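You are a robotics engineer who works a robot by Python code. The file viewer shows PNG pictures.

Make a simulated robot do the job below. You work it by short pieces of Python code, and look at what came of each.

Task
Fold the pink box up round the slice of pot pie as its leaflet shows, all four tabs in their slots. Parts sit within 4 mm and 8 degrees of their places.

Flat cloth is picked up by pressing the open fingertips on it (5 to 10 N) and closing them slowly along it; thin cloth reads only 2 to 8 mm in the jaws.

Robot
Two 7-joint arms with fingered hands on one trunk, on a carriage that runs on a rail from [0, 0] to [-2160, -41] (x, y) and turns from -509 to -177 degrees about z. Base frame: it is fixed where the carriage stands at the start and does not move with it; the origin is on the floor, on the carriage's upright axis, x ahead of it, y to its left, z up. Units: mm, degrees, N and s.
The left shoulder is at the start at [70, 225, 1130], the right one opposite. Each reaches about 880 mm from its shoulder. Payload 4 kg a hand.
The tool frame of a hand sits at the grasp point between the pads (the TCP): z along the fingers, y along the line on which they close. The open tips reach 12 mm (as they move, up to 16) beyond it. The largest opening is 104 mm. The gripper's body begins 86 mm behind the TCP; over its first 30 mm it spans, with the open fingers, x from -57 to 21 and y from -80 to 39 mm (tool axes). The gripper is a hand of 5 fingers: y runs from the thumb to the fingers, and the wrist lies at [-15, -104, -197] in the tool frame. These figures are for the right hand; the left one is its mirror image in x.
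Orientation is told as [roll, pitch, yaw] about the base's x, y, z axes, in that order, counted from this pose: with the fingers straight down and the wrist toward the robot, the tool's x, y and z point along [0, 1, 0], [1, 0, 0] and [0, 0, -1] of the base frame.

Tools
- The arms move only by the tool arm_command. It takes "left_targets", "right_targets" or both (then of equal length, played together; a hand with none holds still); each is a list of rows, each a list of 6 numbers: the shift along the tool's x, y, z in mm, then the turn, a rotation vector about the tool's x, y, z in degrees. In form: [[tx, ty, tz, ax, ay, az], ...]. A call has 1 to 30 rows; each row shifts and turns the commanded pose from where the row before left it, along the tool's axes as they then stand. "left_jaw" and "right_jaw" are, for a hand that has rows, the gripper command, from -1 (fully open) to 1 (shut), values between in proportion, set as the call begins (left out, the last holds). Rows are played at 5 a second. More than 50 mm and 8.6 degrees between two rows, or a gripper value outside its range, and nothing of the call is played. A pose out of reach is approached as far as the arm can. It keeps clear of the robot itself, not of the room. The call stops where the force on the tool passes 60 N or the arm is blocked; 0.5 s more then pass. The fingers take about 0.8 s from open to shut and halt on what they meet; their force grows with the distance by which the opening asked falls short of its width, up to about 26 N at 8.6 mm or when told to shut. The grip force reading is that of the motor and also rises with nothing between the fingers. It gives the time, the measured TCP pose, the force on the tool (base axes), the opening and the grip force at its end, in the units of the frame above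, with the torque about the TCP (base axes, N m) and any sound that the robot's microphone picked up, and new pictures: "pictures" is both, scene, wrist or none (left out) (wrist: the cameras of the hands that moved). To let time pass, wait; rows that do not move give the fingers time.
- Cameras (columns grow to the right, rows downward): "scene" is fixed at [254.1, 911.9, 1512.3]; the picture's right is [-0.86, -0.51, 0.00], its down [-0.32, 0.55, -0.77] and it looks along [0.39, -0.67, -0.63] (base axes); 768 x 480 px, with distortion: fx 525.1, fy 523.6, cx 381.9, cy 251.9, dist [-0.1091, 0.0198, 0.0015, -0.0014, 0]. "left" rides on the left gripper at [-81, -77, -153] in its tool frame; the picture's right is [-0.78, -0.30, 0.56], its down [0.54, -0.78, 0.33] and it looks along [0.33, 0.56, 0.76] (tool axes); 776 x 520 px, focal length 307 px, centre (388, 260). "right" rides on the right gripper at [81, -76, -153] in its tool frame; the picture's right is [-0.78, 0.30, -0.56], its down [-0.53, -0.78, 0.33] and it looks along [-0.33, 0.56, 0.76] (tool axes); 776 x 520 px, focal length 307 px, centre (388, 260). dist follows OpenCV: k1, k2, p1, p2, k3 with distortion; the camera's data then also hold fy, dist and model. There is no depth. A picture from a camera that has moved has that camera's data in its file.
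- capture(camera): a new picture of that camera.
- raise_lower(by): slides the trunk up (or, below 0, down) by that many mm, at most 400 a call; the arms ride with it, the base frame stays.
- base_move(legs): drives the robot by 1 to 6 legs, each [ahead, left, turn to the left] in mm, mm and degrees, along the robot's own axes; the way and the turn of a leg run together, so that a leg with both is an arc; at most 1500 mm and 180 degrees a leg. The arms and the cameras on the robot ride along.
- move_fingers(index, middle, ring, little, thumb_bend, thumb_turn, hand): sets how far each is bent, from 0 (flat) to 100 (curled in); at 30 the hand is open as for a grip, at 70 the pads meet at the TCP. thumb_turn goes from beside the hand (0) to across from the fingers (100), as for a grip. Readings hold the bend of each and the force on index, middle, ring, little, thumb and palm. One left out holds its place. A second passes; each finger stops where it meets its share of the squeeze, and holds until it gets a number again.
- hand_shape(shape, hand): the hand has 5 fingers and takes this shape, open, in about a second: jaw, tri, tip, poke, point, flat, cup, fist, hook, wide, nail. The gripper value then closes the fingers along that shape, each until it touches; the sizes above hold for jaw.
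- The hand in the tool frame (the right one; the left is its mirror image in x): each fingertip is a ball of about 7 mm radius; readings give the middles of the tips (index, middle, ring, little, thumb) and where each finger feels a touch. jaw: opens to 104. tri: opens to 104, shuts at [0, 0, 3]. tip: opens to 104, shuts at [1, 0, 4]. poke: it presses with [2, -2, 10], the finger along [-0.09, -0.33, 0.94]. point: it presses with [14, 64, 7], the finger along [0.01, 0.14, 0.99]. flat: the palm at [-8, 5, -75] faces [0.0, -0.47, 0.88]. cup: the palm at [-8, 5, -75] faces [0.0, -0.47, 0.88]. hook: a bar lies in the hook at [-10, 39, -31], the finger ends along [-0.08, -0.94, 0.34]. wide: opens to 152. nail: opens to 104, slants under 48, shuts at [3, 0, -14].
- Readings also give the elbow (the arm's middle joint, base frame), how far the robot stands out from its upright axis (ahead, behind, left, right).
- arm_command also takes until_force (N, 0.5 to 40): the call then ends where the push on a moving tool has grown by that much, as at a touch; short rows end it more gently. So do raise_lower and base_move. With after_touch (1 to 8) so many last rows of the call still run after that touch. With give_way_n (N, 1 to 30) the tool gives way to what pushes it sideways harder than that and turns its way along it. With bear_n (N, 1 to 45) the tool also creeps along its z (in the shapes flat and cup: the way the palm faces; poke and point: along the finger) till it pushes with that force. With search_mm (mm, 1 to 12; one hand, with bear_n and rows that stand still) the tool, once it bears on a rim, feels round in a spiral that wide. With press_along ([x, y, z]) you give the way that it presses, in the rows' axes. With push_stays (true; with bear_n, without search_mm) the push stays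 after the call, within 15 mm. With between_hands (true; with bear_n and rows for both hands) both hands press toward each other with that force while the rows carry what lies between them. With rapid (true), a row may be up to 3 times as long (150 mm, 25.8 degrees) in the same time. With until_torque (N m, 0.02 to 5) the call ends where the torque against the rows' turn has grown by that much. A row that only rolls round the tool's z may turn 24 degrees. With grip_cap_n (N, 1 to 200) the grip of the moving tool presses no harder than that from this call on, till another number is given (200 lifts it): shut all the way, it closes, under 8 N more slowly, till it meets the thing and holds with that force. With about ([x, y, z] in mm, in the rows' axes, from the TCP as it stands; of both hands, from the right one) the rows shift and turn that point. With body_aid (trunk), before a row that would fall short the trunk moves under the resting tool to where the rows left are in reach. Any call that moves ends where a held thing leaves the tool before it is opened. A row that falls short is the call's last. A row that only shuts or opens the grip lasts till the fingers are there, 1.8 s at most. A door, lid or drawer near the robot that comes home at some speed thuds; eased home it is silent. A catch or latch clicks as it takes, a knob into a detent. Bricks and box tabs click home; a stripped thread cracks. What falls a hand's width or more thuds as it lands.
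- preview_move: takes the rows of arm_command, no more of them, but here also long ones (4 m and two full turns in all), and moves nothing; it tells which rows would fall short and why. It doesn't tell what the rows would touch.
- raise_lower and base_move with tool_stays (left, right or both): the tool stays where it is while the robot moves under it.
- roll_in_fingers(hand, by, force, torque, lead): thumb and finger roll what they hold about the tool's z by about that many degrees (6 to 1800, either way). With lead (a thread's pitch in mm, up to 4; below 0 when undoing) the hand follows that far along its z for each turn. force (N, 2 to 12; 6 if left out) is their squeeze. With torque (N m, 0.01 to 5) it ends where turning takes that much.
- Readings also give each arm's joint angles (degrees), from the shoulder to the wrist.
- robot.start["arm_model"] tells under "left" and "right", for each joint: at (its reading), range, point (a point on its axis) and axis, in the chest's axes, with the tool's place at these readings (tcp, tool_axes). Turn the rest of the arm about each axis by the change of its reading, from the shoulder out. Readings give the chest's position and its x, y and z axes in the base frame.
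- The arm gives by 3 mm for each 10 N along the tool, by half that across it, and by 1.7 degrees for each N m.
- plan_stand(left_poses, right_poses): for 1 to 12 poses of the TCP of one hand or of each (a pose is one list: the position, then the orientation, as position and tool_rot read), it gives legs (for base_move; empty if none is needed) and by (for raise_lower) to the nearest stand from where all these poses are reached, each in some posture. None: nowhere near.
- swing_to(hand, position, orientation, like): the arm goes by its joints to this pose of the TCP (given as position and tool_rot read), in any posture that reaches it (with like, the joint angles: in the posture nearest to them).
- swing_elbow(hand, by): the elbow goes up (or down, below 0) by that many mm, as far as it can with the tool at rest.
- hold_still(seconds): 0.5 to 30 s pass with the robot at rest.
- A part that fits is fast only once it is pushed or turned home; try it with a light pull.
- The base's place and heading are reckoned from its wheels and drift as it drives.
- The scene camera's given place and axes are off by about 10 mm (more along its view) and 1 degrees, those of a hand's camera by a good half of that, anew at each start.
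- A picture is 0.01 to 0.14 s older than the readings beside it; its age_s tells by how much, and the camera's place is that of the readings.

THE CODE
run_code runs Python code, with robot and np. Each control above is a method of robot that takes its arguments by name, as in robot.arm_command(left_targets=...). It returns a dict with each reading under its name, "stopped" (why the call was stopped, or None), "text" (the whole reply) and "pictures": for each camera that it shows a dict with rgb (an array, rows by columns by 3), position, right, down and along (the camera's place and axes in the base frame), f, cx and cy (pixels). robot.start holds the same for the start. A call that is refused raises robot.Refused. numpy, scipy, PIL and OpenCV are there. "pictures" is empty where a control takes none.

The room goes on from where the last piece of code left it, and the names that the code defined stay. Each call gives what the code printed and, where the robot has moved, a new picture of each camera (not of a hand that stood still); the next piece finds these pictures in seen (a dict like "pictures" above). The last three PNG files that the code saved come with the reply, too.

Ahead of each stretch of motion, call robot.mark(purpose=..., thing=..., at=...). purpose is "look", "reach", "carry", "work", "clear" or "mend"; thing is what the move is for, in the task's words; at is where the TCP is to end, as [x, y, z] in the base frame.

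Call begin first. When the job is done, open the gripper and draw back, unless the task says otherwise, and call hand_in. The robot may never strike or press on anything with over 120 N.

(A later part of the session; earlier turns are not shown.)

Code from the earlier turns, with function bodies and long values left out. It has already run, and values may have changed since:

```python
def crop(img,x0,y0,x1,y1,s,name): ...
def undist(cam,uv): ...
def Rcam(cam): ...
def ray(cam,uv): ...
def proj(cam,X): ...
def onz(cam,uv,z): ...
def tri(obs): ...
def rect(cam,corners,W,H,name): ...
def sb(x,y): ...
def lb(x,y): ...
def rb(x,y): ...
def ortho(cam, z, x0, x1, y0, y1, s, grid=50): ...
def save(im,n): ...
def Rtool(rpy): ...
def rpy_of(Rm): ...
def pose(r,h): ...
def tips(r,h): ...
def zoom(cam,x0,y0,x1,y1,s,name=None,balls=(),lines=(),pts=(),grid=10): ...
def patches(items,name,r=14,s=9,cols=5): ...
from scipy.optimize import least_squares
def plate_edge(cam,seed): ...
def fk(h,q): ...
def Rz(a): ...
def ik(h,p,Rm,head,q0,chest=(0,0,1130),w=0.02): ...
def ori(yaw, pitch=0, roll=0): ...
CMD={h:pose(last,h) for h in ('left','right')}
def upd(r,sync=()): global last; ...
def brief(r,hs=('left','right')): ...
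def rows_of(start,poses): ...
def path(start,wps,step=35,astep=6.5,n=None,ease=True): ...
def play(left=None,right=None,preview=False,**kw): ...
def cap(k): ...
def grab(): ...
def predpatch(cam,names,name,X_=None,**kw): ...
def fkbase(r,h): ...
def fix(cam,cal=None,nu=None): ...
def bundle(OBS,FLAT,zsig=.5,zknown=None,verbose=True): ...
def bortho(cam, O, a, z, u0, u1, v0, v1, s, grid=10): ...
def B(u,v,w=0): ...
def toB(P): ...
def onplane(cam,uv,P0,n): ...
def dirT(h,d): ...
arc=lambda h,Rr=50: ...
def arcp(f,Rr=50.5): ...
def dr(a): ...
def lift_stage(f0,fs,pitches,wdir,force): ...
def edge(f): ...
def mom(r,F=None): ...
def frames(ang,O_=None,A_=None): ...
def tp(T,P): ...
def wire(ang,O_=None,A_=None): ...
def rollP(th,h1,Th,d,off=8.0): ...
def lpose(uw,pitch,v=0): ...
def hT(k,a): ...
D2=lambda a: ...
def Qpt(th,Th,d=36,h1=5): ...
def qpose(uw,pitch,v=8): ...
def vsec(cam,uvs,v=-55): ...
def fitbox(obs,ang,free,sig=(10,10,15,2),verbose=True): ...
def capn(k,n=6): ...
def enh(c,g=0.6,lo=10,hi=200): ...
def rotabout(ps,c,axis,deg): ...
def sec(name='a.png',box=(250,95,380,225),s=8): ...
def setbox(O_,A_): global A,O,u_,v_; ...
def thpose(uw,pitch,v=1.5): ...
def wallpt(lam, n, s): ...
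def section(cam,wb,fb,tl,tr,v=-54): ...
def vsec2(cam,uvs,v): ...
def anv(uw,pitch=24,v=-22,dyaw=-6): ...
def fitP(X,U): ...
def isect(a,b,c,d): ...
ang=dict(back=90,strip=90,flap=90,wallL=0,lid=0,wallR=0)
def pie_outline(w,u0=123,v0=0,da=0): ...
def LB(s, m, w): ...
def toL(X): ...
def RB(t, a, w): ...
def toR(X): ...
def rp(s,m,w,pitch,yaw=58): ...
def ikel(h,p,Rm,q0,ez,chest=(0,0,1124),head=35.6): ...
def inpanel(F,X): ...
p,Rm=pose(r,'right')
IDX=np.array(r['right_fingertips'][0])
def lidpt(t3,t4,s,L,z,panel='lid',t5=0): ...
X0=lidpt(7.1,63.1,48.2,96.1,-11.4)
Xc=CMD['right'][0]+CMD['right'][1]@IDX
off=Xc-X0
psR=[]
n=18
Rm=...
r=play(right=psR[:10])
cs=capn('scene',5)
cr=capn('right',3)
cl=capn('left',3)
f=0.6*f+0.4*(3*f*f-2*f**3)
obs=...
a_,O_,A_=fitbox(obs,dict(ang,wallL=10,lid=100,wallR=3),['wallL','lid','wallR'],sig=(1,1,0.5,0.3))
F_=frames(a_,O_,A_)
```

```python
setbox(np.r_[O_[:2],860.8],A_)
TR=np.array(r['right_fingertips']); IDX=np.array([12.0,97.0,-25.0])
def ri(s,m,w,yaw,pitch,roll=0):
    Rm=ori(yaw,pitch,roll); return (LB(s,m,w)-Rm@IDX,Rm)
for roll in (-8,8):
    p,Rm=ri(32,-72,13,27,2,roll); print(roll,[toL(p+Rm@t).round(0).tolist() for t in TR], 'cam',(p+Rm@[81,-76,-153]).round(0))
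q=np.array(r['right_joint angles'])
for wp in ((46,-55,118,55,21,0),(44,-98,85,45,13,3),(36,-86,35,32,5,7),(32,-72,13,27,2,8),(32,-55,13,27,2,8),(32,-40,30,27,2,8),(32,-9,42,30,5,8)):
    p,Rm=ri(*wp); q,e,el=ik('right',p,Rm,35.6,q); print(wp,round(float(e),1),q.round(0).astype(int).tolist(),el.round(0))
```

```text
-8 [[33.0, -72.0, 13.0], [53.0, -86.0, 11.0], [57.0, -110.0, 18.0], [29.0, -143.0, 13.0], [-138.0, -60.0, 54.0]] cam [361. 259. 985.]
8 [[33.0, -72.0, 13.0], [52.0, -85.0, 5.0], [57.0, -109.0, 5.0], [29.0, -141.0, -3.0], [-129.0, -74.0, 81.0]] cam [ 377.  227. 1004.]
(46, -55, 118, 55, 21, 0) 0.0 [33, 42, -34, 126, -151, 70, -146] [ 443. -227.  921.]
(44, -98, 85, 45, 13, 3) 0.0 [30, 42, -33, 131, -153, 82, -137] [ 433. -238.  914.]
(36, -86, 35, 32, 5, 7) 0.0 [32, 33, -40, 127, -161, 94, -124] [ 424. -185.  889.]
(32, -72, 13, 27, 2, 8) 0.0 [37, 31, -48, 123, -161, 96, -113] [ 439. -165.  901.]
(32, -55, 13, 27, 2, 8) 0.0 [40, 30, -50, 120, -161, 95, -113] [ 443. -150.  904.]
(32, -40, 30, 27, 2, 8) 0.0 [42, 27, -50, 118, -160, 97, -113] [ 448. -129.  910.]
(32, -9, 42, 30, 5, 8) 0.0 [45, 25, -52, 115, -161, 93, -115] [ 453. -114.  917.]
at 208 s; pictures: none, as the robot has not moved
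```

```python
WP=[(46,-55,119,55,21,0),(44,-99,88,46,14,-3),(37,-92,42,35,6,-6),(32,-74,15.5,29,2,-7)]
q=np.array(r['right_joint angles'])
for wp in WP+[(32,-55,13,29,2,-7),(32,-9,42,32,5,-7)]:
    p,Rm=ri(*wp); q,e,el=ik('right',p,Rm,35.6,q); print(wp,round(float(e),1),q.round(0).astype(int).tolist(),el.round(0))
psR=path(CMD['right'],[ri(*w) for w in WP],step=18,astep=4)
print(len(psR)); r_=play(right=psR,preview=True)
if 'every row is in reach' in r_['text']:
    robot.mark(purpose='mend',thing='pink box (side wall did not rise; take it lower)',at=psR[-1][0].round(0).tolist())
    r=play(right=psR)
    brief(r); print([toL(t).round(1).tolist() for t in tips(r,'right')]); print(r['right_fingertips'])
    cs=capn('scene',5); cr=capn('right',3); cl=capn('left',3)
    a_=dict(ang,wallL=0,lid=69,wallR=0)
    zoom(fix(cs),330,180,500,360,5,'s.png',lines=wire(a_),balls=[(t,7) for t in tips(r,'right')[:3]])
    zoom(fix(cl),280,0,560,260,3.8,'l.png',lines=wire(a_),balls=[(t,7) for t in tips(r,'right')[:3]])
```

```text
(46, -55, 119, 55, 21, 0) 0.0 [33, 42, -34, 126, -151, 70, -146] [ 443. -227.  921.]
(44, -99, 88, 46, 14, -3) 0.0 [32, 42, -36, 132, -158, 86, -138] [ 438. -230.  916.]
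(37, -92, 42, 35, 6, -6) 0.0 [44, 37, -54, 127, -161, 101, -122] [ 465. -177.  935.]
(32, -74, 15.5, 29, 2, -7) 0.0 [48, 30, -59, 120, -161, 107, -115] [ 467. -134.  935.]
(32, -55, 13, 29, 2, -7) 0.0 [50, 28, -61, 117, -161, 106, -115] [ 468. -117.  938.]
(32, -9, 42, 32, 5, -7) 0.0 [55, 24, -63, 111, -161, 103, -117] [474. -84. 954.]
14
every row is in reach
right fingertips at the last pose, as now bent (base frame): [[559.0, 262.0, 877.0], [577.0, 245.0, 874.0], [580.0, 222.0, 880.0], [549.0, 191.0, 874.0], [391.0, 286.0, 919.0]]
t 211.6 stopped: None
left [502.2, 424.3, 849.0] [0.3, -25.6, -34.3] F [-0.3, 0.8, 2.9] w 39.0 ff [1.6, 0.1, 1.1, 0.7, 0.1, 0.0] q [43.0, 15.1, -22.8, 71.7, 77.2, -68.4, -55.2]
right [481.6, 202.1, 850.0] [-6.8, -2.2, 29.1] F [0.7, -0.5, 0.9] w 159.2 ff [0.1, 0.0, 0.0, 0.0, 0.1, 0.0] q [46.2, 29.1, -57.5, 120.1, -162.5, 106.6, -117.0]
  | left_touch: [[-12.6, 88.5, -28.2], -, [31.6, 83.2, -29.3], [55.4, 77.2, -32.3], -]
  | right joints allow a turn about the tool's z of: [280.0, -60.0]
[[31.8, -73.1, 15.8], [53.3, -86.2, 14.5], [58.8, -109.5, 20.3], [32.3, -143.7, 14.7], [-137.0, -67.8, 58.6]]
[[12.0, 96.1, -24.5], [-10.8, 105.8, -20.1], [-33.5, 96.9, -23.6], [-45.2, 55.2, -18.2], [108.8, -35.9, -84.3]]
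at 212 s; pictures: scene, right, s.png, l.png
```

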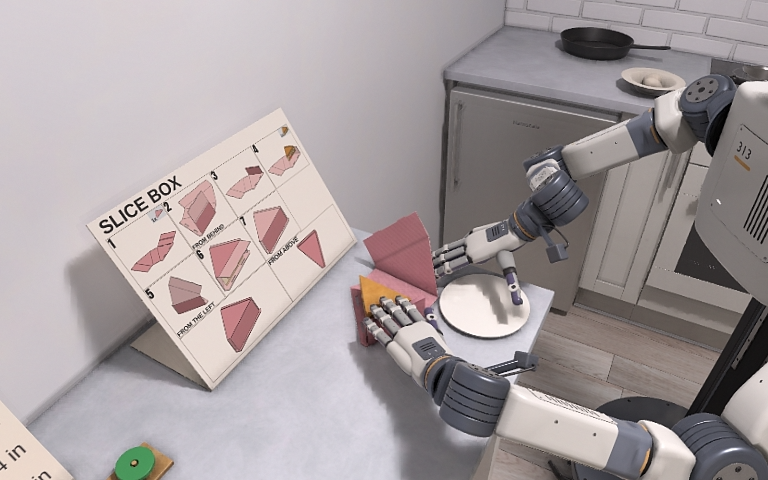

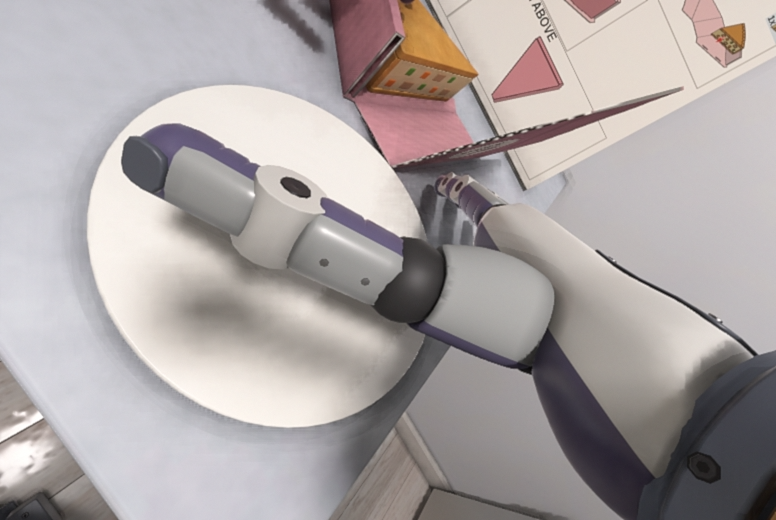

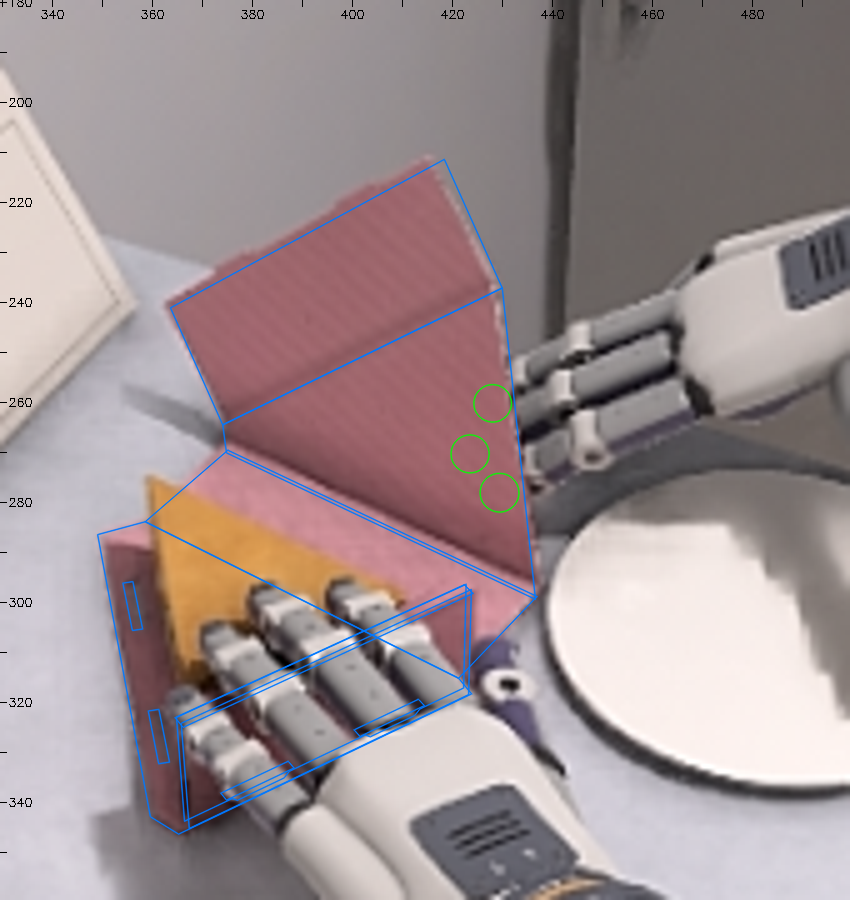

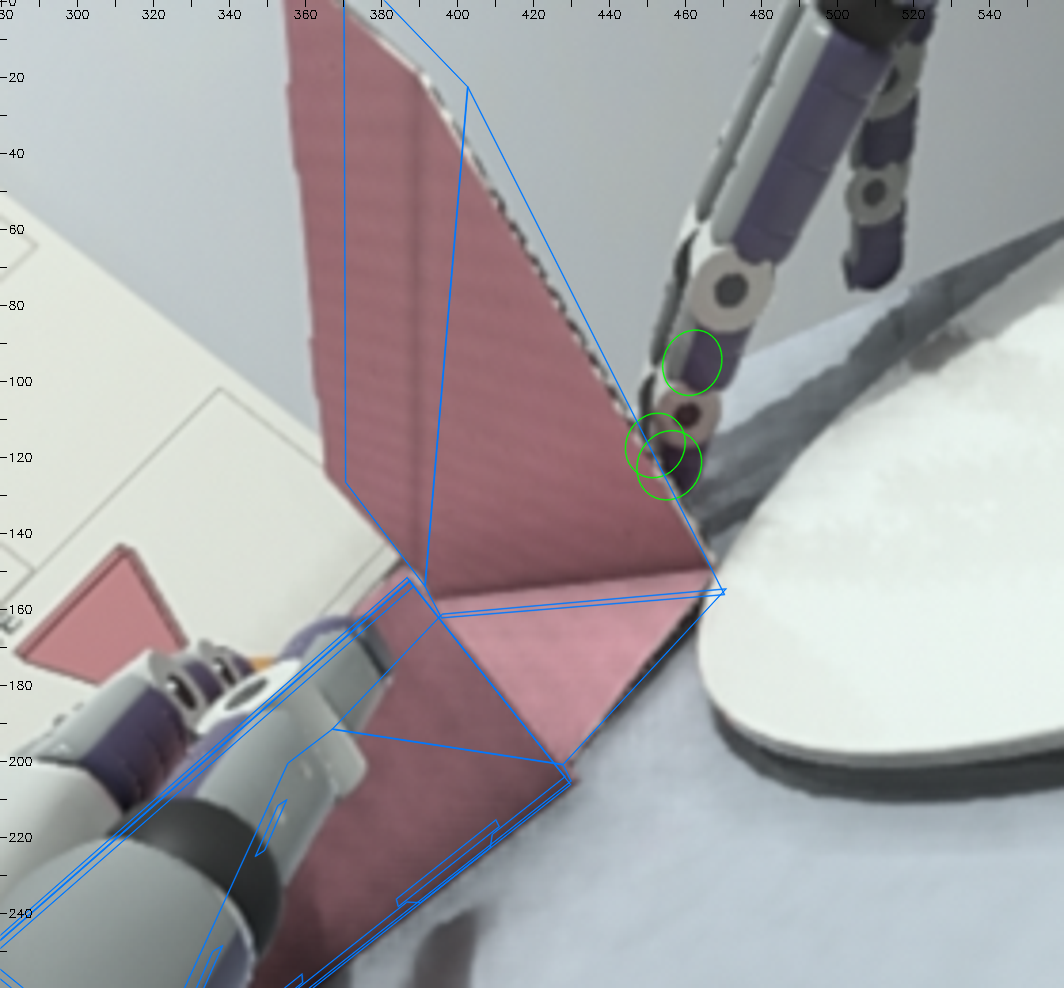

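```python
zoom(cr,340,80,480,220,7,'r.png')
zoom(cl,430,110,510,220,9,'l.png')
zoom(cs,410,270,470,330,14,'s.png')
# plate rim from the right camera and the scene camera
uvr=[(87,250),(120,135),(205,86),(300,101),(350,126),(415,205),(422,330),(380,400),(290,427),(180,400),(110,325)]
for z in (868,871,874):
    P=onz(fix(cr),uvr,z)[:,:2]; so=least_squares(lambda x:np.linalg.norm(P-x[:2],axis=1)-x[2],[448,265,78]); print('right',z,so.x.round(1),so.fun.round(1))
    P=onz(fix(cs),[(439.5,302),(480,273),(530,305),(490,335.5),(455,326),(452,281),(515,284)],z)[:,:2]; so=least_squares(lambda x:np.linalg.norm(P-x[:2],axis=1)-x[2],[448,265,78]); print('scene',z,so.x.round(1),so.fun.round(1))
print(LB(0,-49.5,0))
print(tri([(fix(cr),(393,166)),(fix(cl),(467,149)),(fix(cs),(436.5,296))]))
```

```text
right 868 [447.4 265.   76.5] [-0.2 -0.9 -0.1 -1.5  1.2  1.7 -2.7  0.8 -0.3  1.2  0.6]
scene 868 [449.  264.6  77.6] [ 0.3  0.5  0.7 -0.8  0.6 -0.7 -0.5]
right 871 [445.2 264.6  74.5] [-0.2 -0.8 -0.1 -1.4  1.2  1.7 -2.6  0.8 -0.2  1.2  0.6]
scene 871 [448.1 267.6  77.2] [ 0.3  0.5  0.7 -0.8  0.6 -0.7 -0.5]
right 874 [442.9 264.3  72.5] [-0.2 -0.8 -0.1 -1.4  1.1  1.6 -2.5  0.8 -0.2  1.2  0.6]
scene 874 [447.2 270.6  76.9] [ 0.3  0.5  0.7 -0.8  0.6 -0.7 -0.5]
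[528.73251885 288.53295065 860.8       ]
(array([530.09449197, 287.2819008 , 865.10777839]), [[1.3, -0.4], [0.4, 0.1], [0.1, 0.4]])
at 212 s; pictures: r.png, l.png, s.png
```

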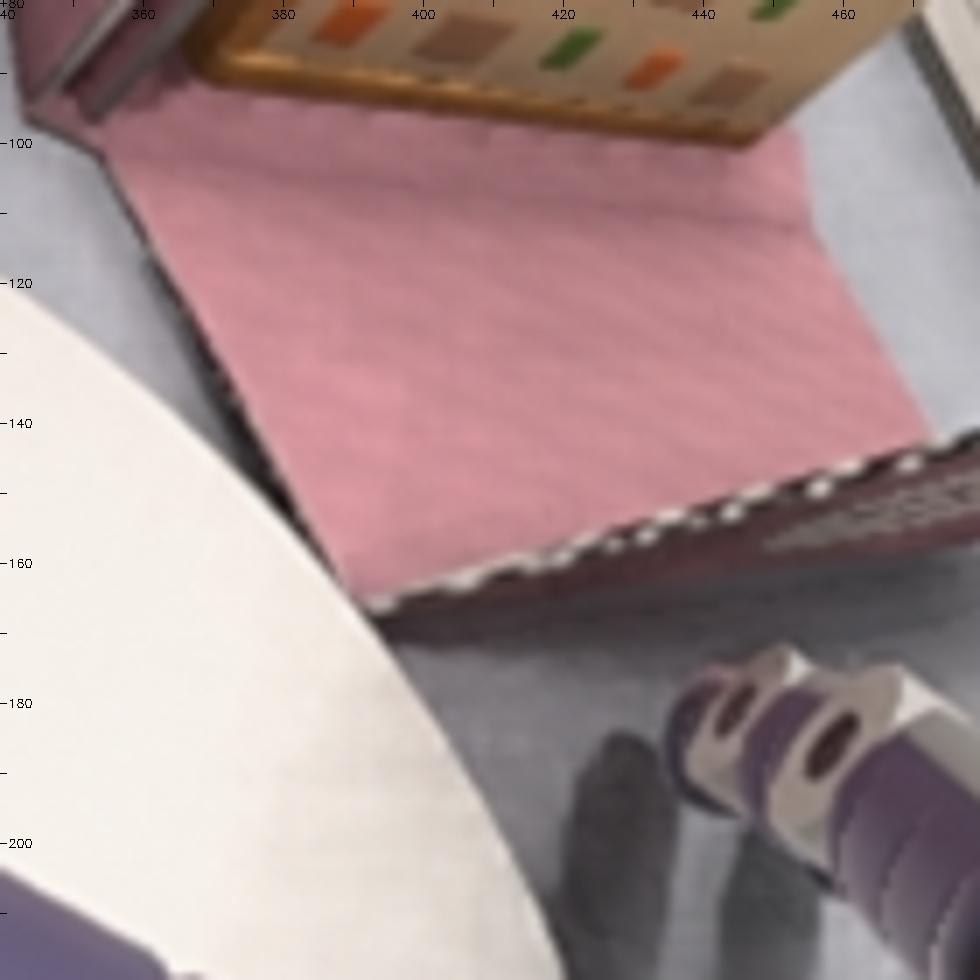

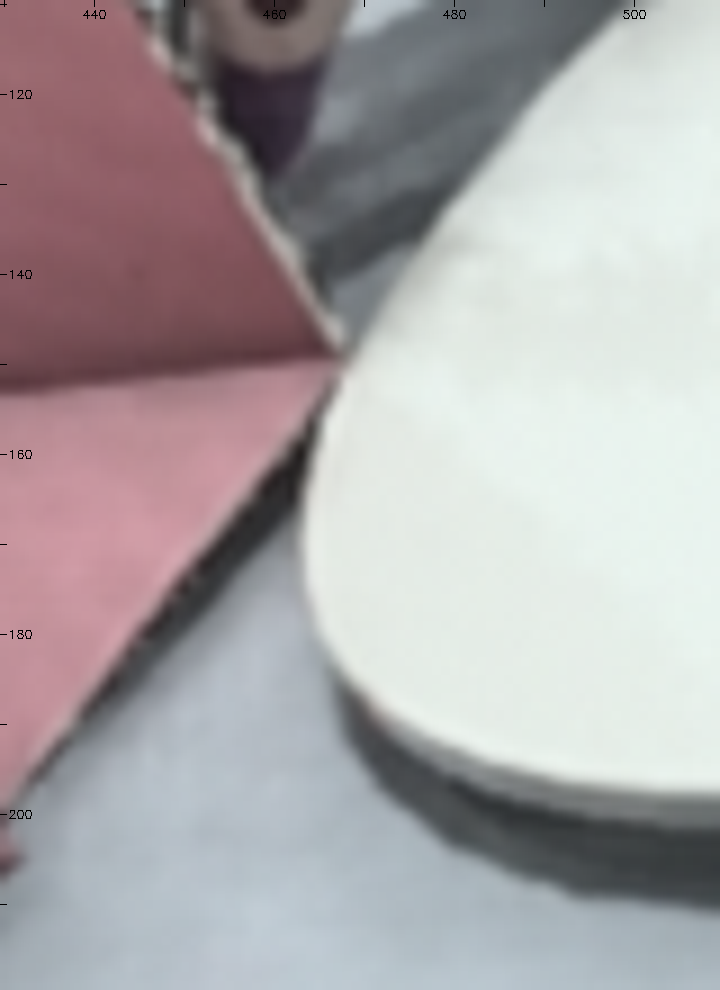

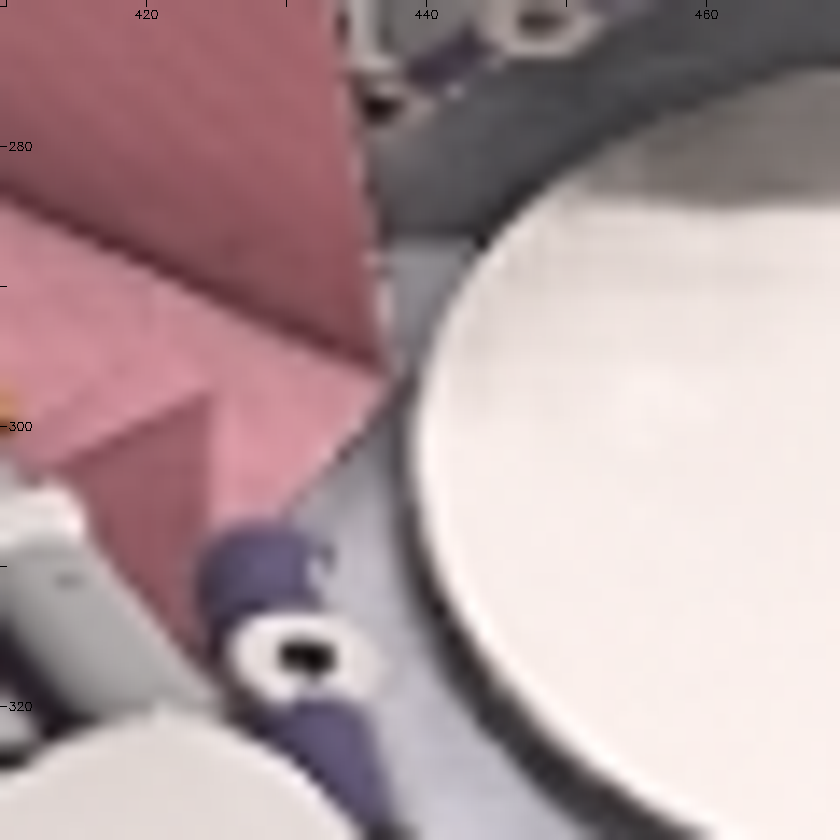

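```python
IDX=np.array(r['right_fingertips'][0])
pR,RR=CMD['right']
def dL(ds,dm,dw): return LB(ds,dm,dw)-LB(0,0,0)
robot.mark(purpose='work',thing='pink box (raise the side wall)',at=(pR+dL(0,17,-3)).round(0).tolist())
psR=[(pR+dL(0,dm,dw),RR) for dm,dw in ((4,-2),(8,-3),(11,-3),(13,-3),(15,-3),(16.5,-3),(18,-3))]
pL,RL=CMD['left']
r=play(left=[(pL+[0,0,-0.8],RL)],right=psR,until_force=2.2)
brief(r); print([toL(t).round(1).tolist() for t in tips(r,'right')]); print(r['right_fingertips'])
cr=capn('right',3); cl=capn('left',3); cs=capn('scene',4)
zoom(cr,300,0,560,230,4,'r.png')
zoom(fix(cl),280,0,560,260,3.8,'l.png',lines=wire(dict(ang,wallL=5,lid=90)),balls=[(t,7) for t in tips(r,'right')[:2]])
```

```text
t 213.9 stopped: stopped in row 7 (right hand): the force on the tool changed by as much as was asked; the commanded pose now lies on the row's line, as far along as the tool got
left [503.0, 425.6, 850.0] [0.3, -25.9, -34.1] F [0.3, 1.0, 3.3] w 39.1 ff [0.6, 0.0, 0.0, 2.2, 0.0, 0.0] q [42.8, 15.2, -22.6, 71.9, 77.3, -68.2, -55.2]
right [485.0, 218.5, 846.7] [-6.8, -2.1, 28.9] F [-0.5, -1.7, -0.6] w 158.2 ff [1.7, 0.0, 0.0, 0.0, 0.0, 0.0] q [56.9, 31.2, -69.5, 116.9, -155.1, 102.5, -107.2]
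  | left_touch: [[-12.0, 85.9, -27.7], -, -, [54.7, 76.3, -32.3], -]
  | right_touch: [[18.1, 104.3, -25.3], -, -, -, -]
  | left joints allow a turn about the tool's z of: [70.0, -140.0]
  | right joints allow a turn about the tool's z of: [280.0, -60.0]
  | stopped in row 7 (right hand): the force on the tool changed by as much as was asked; the commanded pose now lies on the row's line, as far along as the tool got
[[32.8, -55.0, 13.0], [54.9, -69.8, 11.0], [60.4, -93.1, 16.8], [33.8, -127.3, 11.3], [-135.2, -50.7, 55.4]]
[[13.7, 96.5, -25.4], [-10.8, 105.8, -20.1], [-33.5, 96.9, -23.6], [-45.2, 55.2, -18.2], [108.8, -35.9, -84.3]]
at 214 s; pictures: scene, right, r.png, l.png
```

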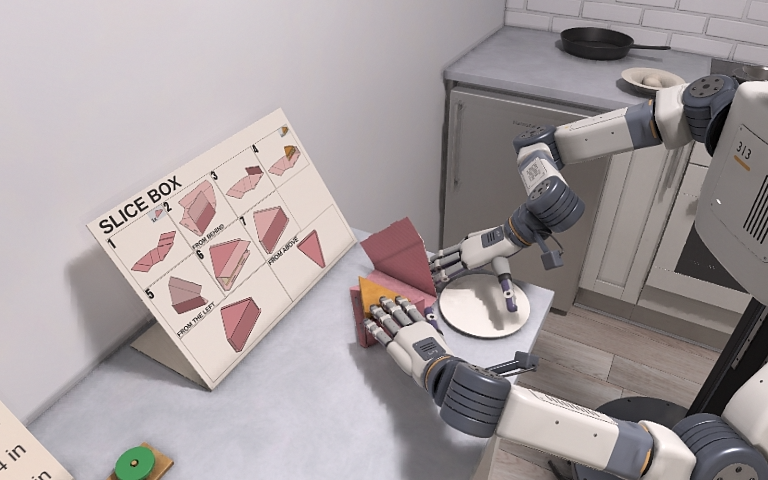

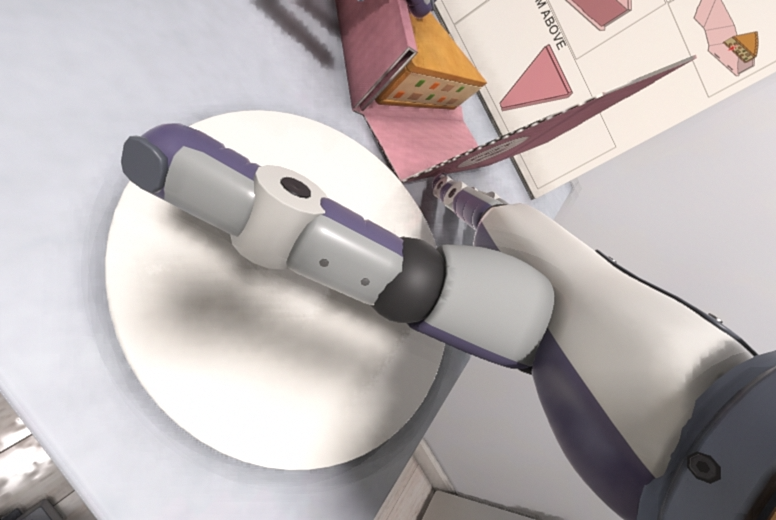

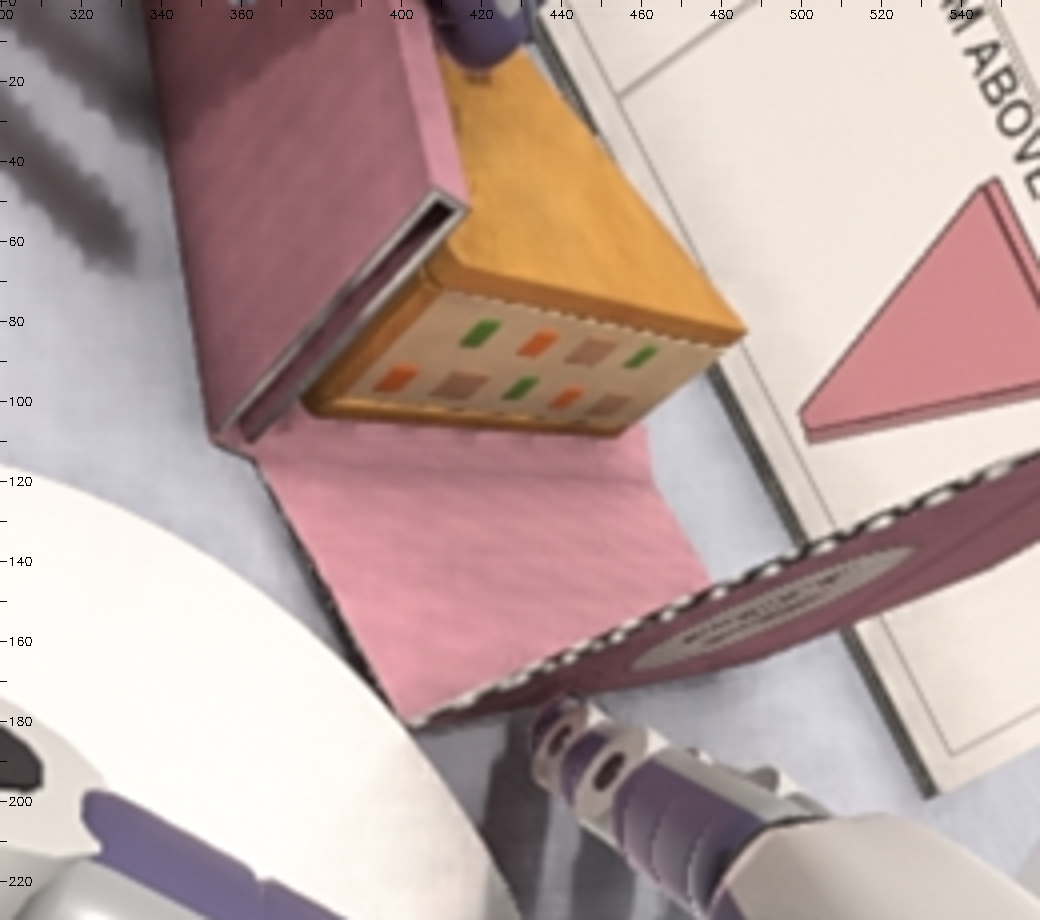

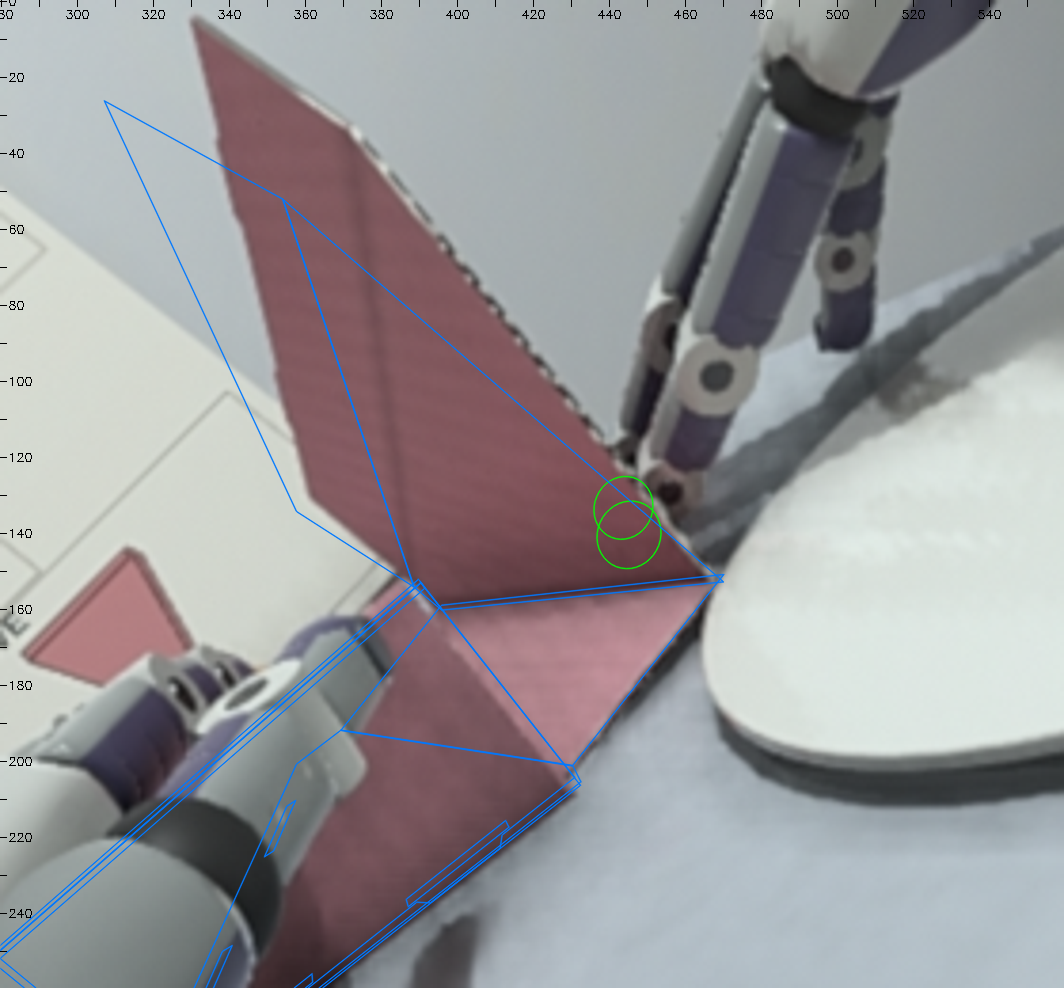

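```python
print([toB(t).round(1).tolist() for t in tips(r,'left')])
p,Rm=pose(r,'left'); print(toB(p+Rm@[54.7,76.3,-32.3]).round(1),toB(p+Rm@[-12,85.9,-27.7]).round(1))
a_=dict(ang,wallL=4,lid=82)
zoom(fix(cr),335,20,445,130,9,'r.png',lines=wire(a_))
zoom(cl,360,130,450,220,10,'l.png')
zoom(fix(cs),340,260,450,360,9,'s.png',lines=wire(a_))
```

```text
[[14.1, -14.0, 53.8], [26.0, 8.2, 53.3], [20.4, 30.9, 53.8], [-3.1, 56.2, 56.0], [-34.6, -37.6, 56.0]]
[-1.  55.2 51.8] [  2.8 -12.2  51.6]
at 214 s; pictures: r.png, l.png, s.png
```

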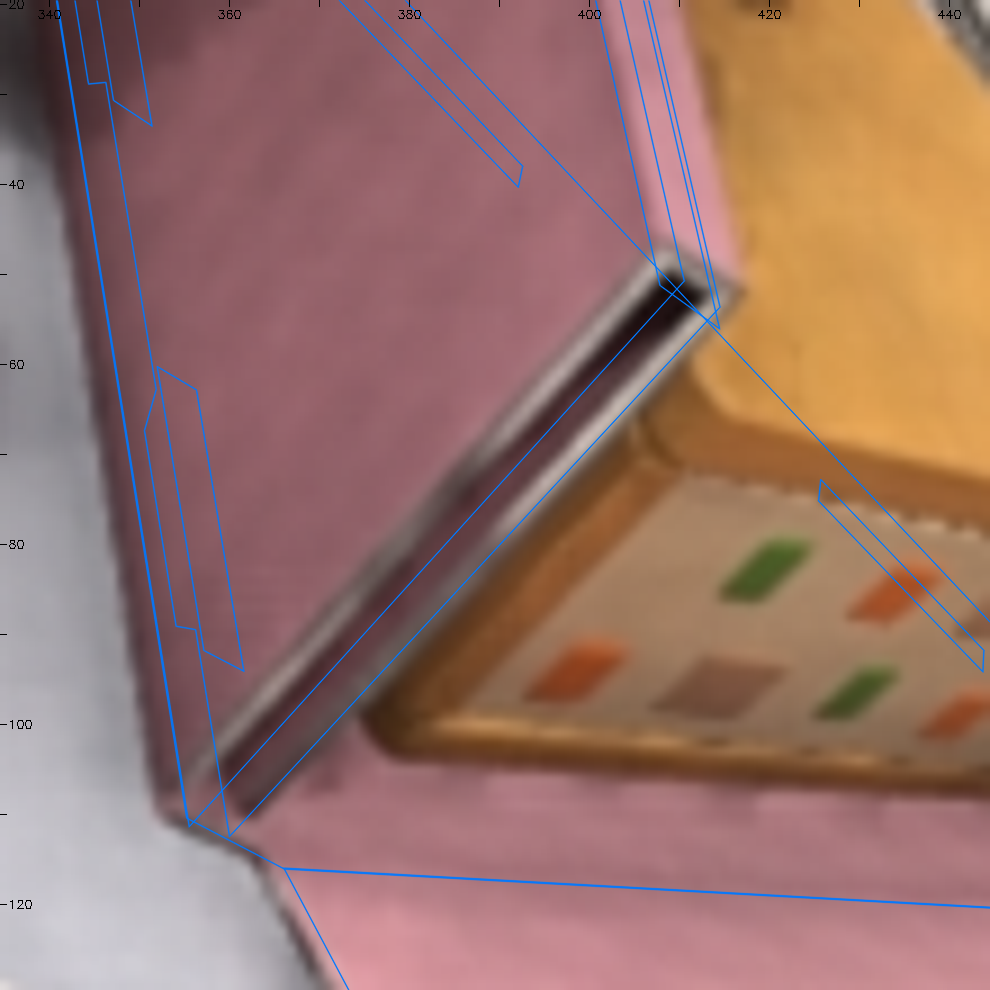

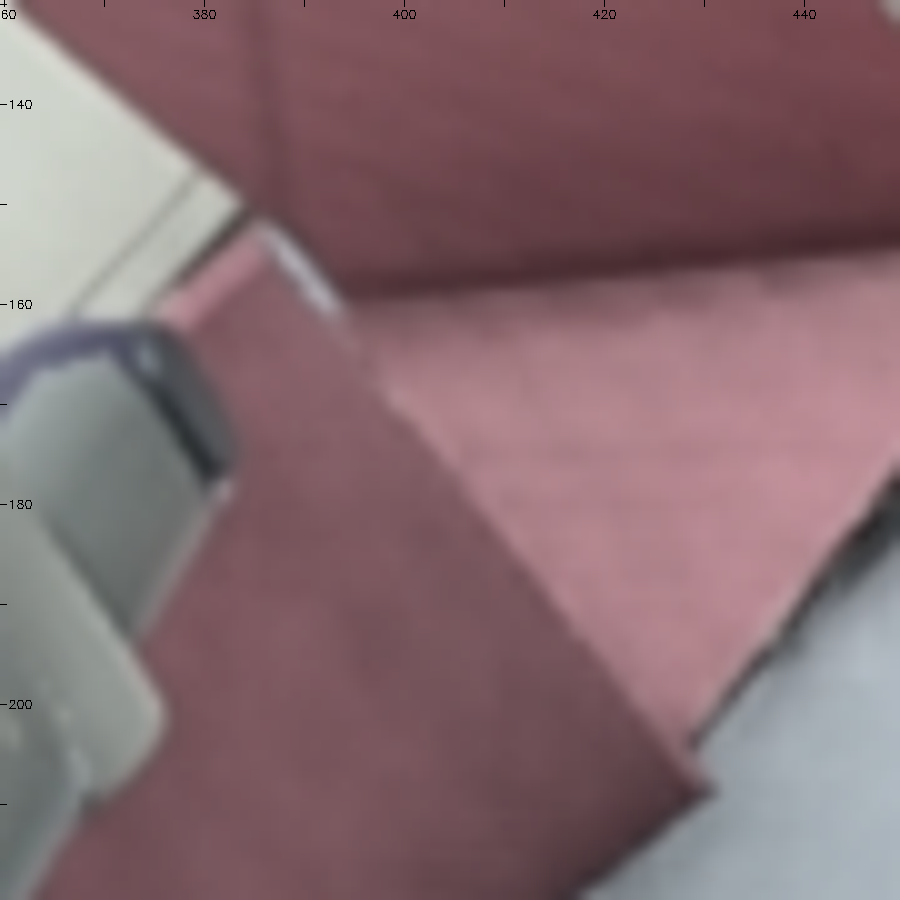

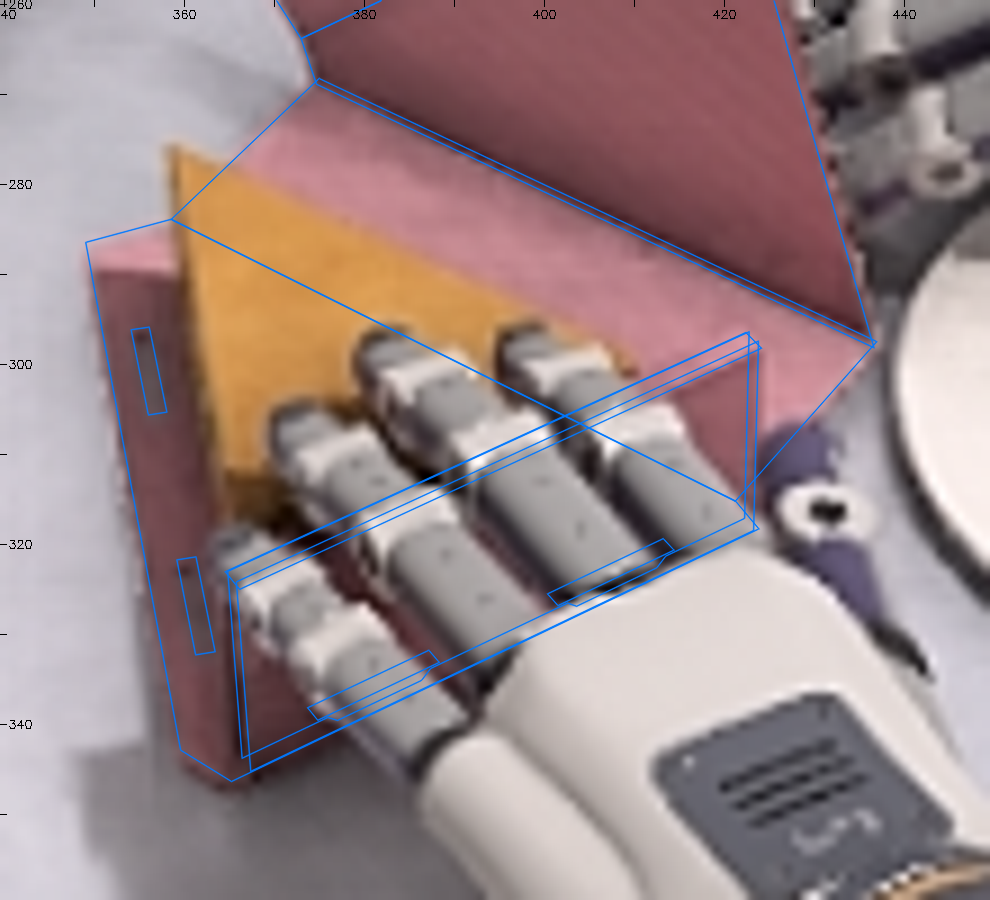

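```python
def centre(t3,t4,L,z=-9.0,s=32.8): return lidpt(t3,t4,s,L,z)
c0=centre(4,82,9.5); print(toL(c0))
pR,RR=CMD['right']; base=(pR.copy(),RR.copy(),c0.copy())
def lift_pose(t3,t4):
    L=9.5-7.0*np.radians(t3+t4-86)
    return (base[0]+centre(t3,t4,L)-base[2],base[1])
seq=[(6,85),(9,87),(12,88),(15.5,88),(19,88),(22,88),(25,88)]
psR=[lift_pose(*a) for a in seq]
print([toL(p+Rm@IDX).round(1).tolist() for p,Rm in psR])
robot.mark(purpose='work',thing='pink box (raise the side wall)',at=psR[-1][0].round(0).tolist())
r=play(right=psR)
brief(r); print([toL(t).round(1).tolist() for t in tips(r,'right')]); print(r['right_fingertips'])
cr=capn('right',3); cl=capn('left',3); cs=capn('scene',4)
a_=dict(ang,wallL=25,lid=88)
zoom(fix(cr),300,0,560,230,4,'r.png',lines=wire(a_))
zoom(fix(cl),260,0,540,260,3.8,'l.png',lines=wire(a_),balls=[(t,7) for t in tips(r,'right')[:2]])
```

```text
[ 32.8        -58.01285381  11.38151772]
[[33.5, -55.7, 14.1], [33.5, -54.6, 16.8], [33.5, -53.6, 19.3], [33.5, -52.4, 22.2], [33.5, -51.1, 25.0], [33.5, -49.8, 27.4], [33.5, -48.4, 29.7]]
t 215.9 stopped: None
left [502.8, 425.2, 849.6] [0.4, -25.7, -34.3] F [-0.3, 0.6, 2.4] w 39.1 ff [0.8, 0.0, 0.3, 1.3, 0.0, 0.0] q [42.9, 15.2, -22.7, 71.8, 77.4, -68.4, -55.2]
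right [484.1, 225.0, 863.9] [-6.7, -2.1, 28.6] F [0.3, -1.0, 1.1] w 159.2 ff [1.3, 0.2, 0.0, 0.0, 0.0, 0.1] q [69.1, 32.2, -79.8, 116.3, -146.2, 99.6, -99.4]
  | left_touch: [[-11.7, 86.6, -27.4], -, [32.0, 82.3, -30.4], [55.1, 77.0, -32.5], -]
  | right_touch: [[15.6, 102.3, -20.2], -, -, -, -]
  | right joints allow a turn about the tool's z of: [280.0, -60.0]
[[31.3, -53.0, 26.7], [53.6, -64.0, 28.2], [59.0, -87.3, 34.0], [30.6, -121.1, 28.9], [-136.4, -43.9, 72.8]]
[[11.0, 93.9, -21.6], [-10.8, 105.8, -20.1], [-33.5, 96.9, -23.6], [-44.2, 54.1, -18.8], [108.8, -35.9, -84.3]]
at 216 s; pictures: scene, right, r.png, l.png
```

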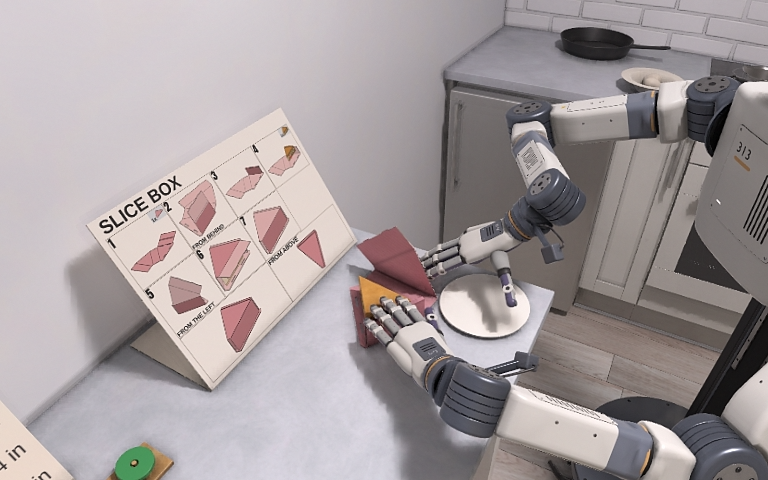

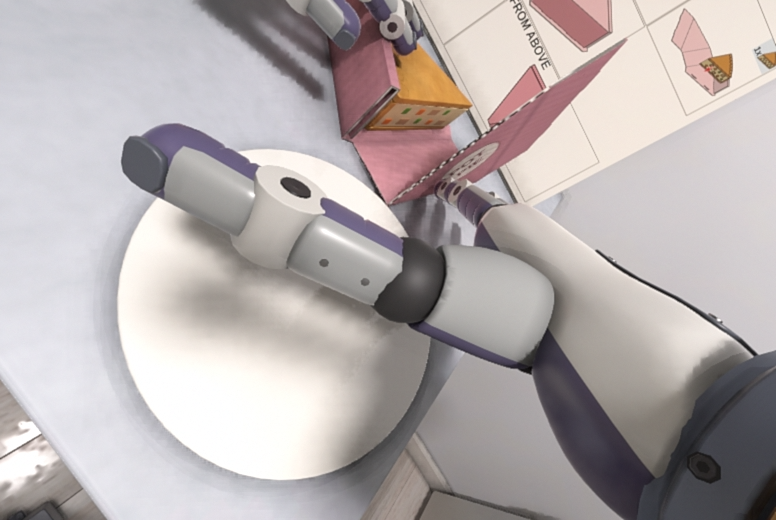

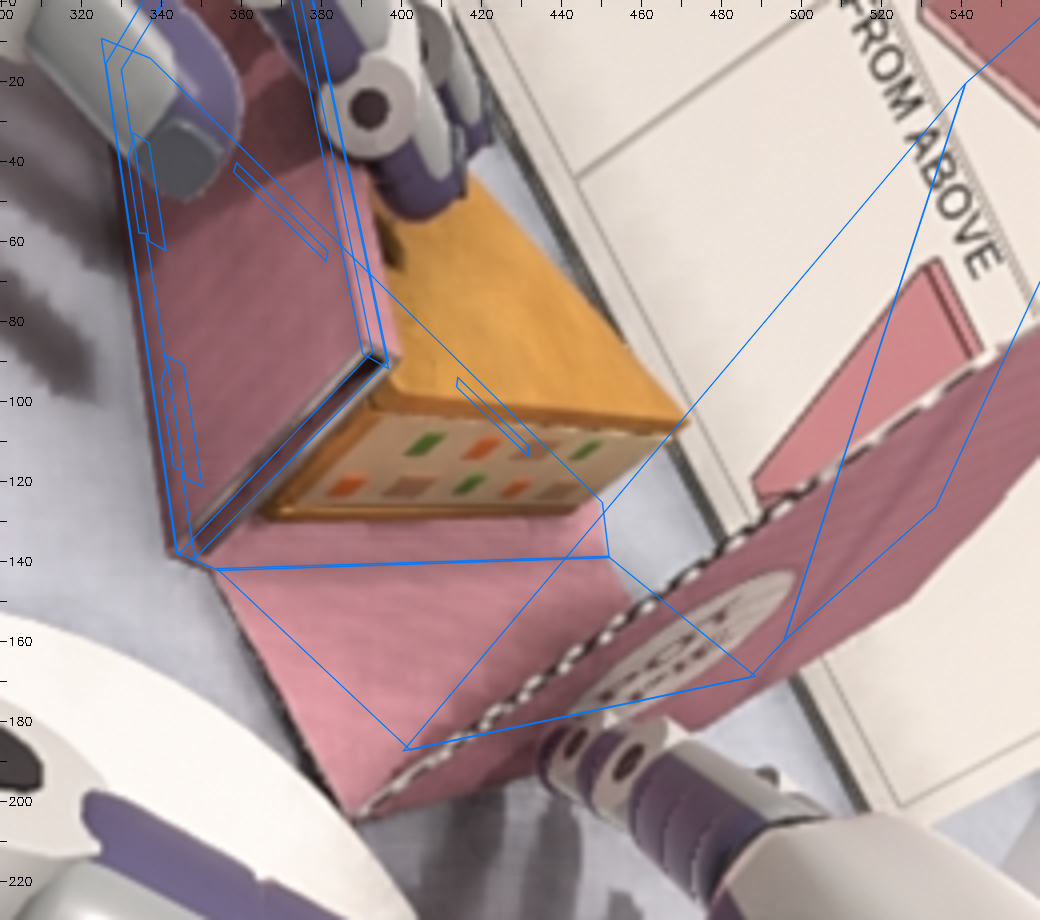

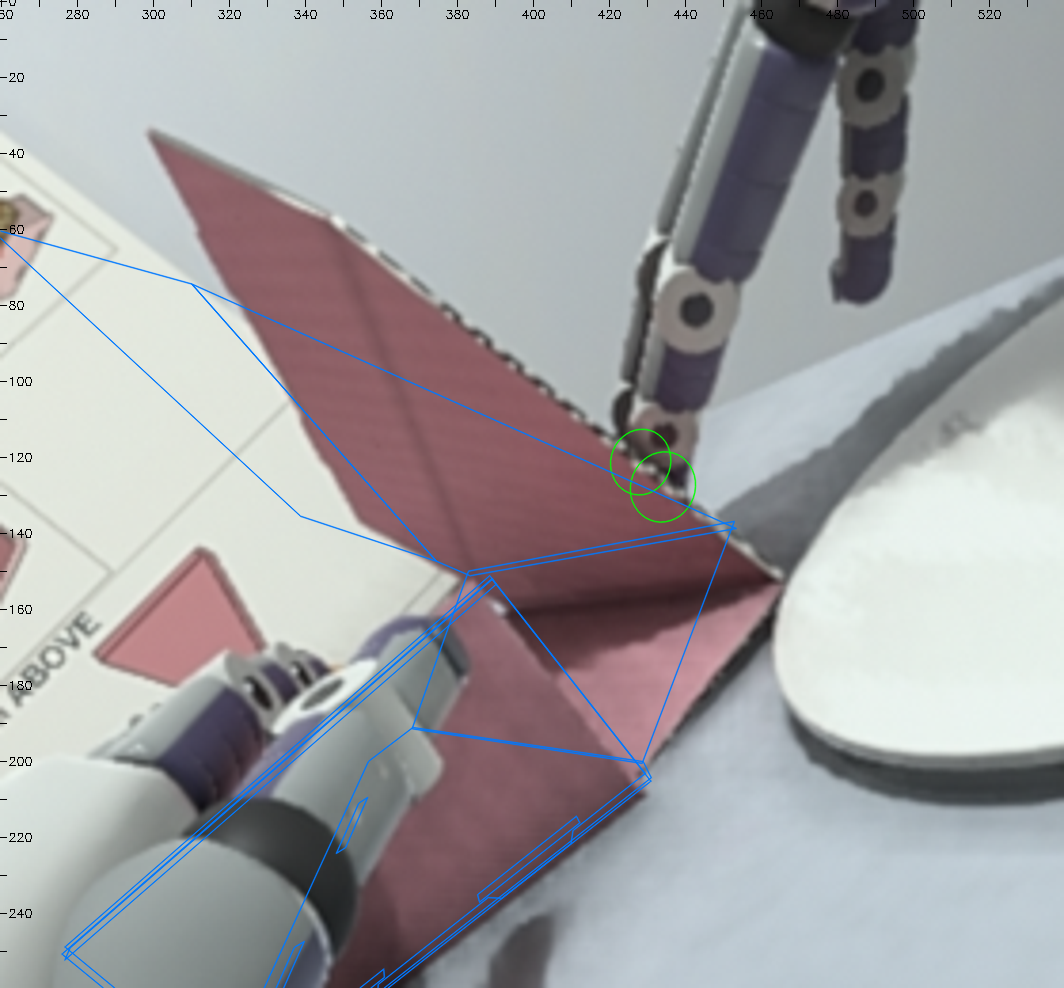

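```python
IB=np.array([9.0,58.0,3.0])
def rb(s,m,w,yaw,pitch,roll):
    Rm=ori(yaw,pitch,roll); return (LB(s,m,w)-Rm@IB,Rm)
P1=rb(27,-75,25,-8,8,25)
TR=np.array(r['right_fingertips'])
psR=path(CMD['right'],[P1],step=15,astep=6)
for p,Rm in psR: print([toL(p+Rm@t).round(0).tolist() for t in TR],(p+Rm@[81,-76,-153]).round(0))
q=np.array(r['right_joint angles'])
for P in (P1,rb(25,-55,10,-8,8,25),rb(25,-30,40,0,10,22),rb(25,-9,42,40,25,5)):
    q,e,el=ik('right',P[0],P[1],35.6,q); print(round(float(e),1),q.round(0).astype(int).tolist(),el.round(0))
r_=play(right=psR,preview=True)
```

```text
[[36.0, -52.0, 30.0], [58.0, -64.0, 31.0], [62.0, -88.0, 36.0], [33.0, -120.0, 30.0], [-131.0, -39.0, 78.0]] [ 370.  275. 1007.]
[[40.0, -55.0, 35.0], [61.0, -68.0, 35.0], [64.0, -92.0, 38.0], [33.0, -123.0, 30.0], [-125.0, -34.0, 84.0]] [ 374.  277. 1011.]
[[45.0, -58.0, 39.0], [65.0, -73.0, 38.0], [66.0, -98.0, 39.0], [32.0, -125.0, 30.0], [-119.0, -29.0, 91.0]] [ 378.  279. 1015.]
[[49.0, -63.0, 43.0], [68.0, -79.0, 41.0], [67.0, -103.0, 40.0], [31.0, -127.0, 29.0], [-112.0, -25.0, 99.0]] [ 382.  280. 1020.]
[[52.0, -67.0, 46.0], [70.0, -84.0, 43.0], [68.0, -109.0, 41.0], [30.0, -129.0, 28.0], [-105.0, -22.0, 108.0]] [ 386.  281. 1024.]
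[[55.0, -72.0, 49.0], [71.0, -90.0, 44.0], [67.0, -114.0, 40.0], [28.0, -131.0, 27.0], [-97.0, -20.0, 115.0]] [ 390.  281. 1029.]
[[57.0, -77.0, 51.0], [72.0, -96.0, 44.0], [66.0, -119.0, 39.0], [26.0, -132.0, 25.0], [-91.0, -19.0, 122.0]] [ 393.  282. 1032.]
[[58.0, -81.0, 52.0], [72.0, -100.0, 44.0], [65.0, -123.0, 38.0], [24.0, -132.0, 23.0], [-86.0, -19.0, 128.0]] [ 396.  281. 1035.]
[[59.0, -84.0, 53.0], [72.0, -104.0, 44.0], [64.0, -126.0, 37.0], [22.0, -132.0, 22.0], [-82.0, -19.0, 132.0]] [ 397.  281. 1037.]
0.0 [66, 30, -83, 118, -161, 104, -53] [ 504. -102. 1011.]
0.0 [68, 27, -86, 113, -161, 101, -51] [ 502.  -84. 1013.]
0.0 [72, 27, -85, 112, -157, 98, -59] [ 509.  -79. 1035.]
8.7 [114, 20, -141, 116, -161, 59, -47] [ 494.  -52. 1250.]
every row is in reach
right fingertips at the last pose, as now bent (base frame): [[582.0, 246.0, 914.0], [593.0, 226.0, 905.0], [581.0, 205.0, 898.0], [540.0, 204.0, 882.0], [450.0, 327.0, 992.0]]
at 216 s; pictures: scene
```

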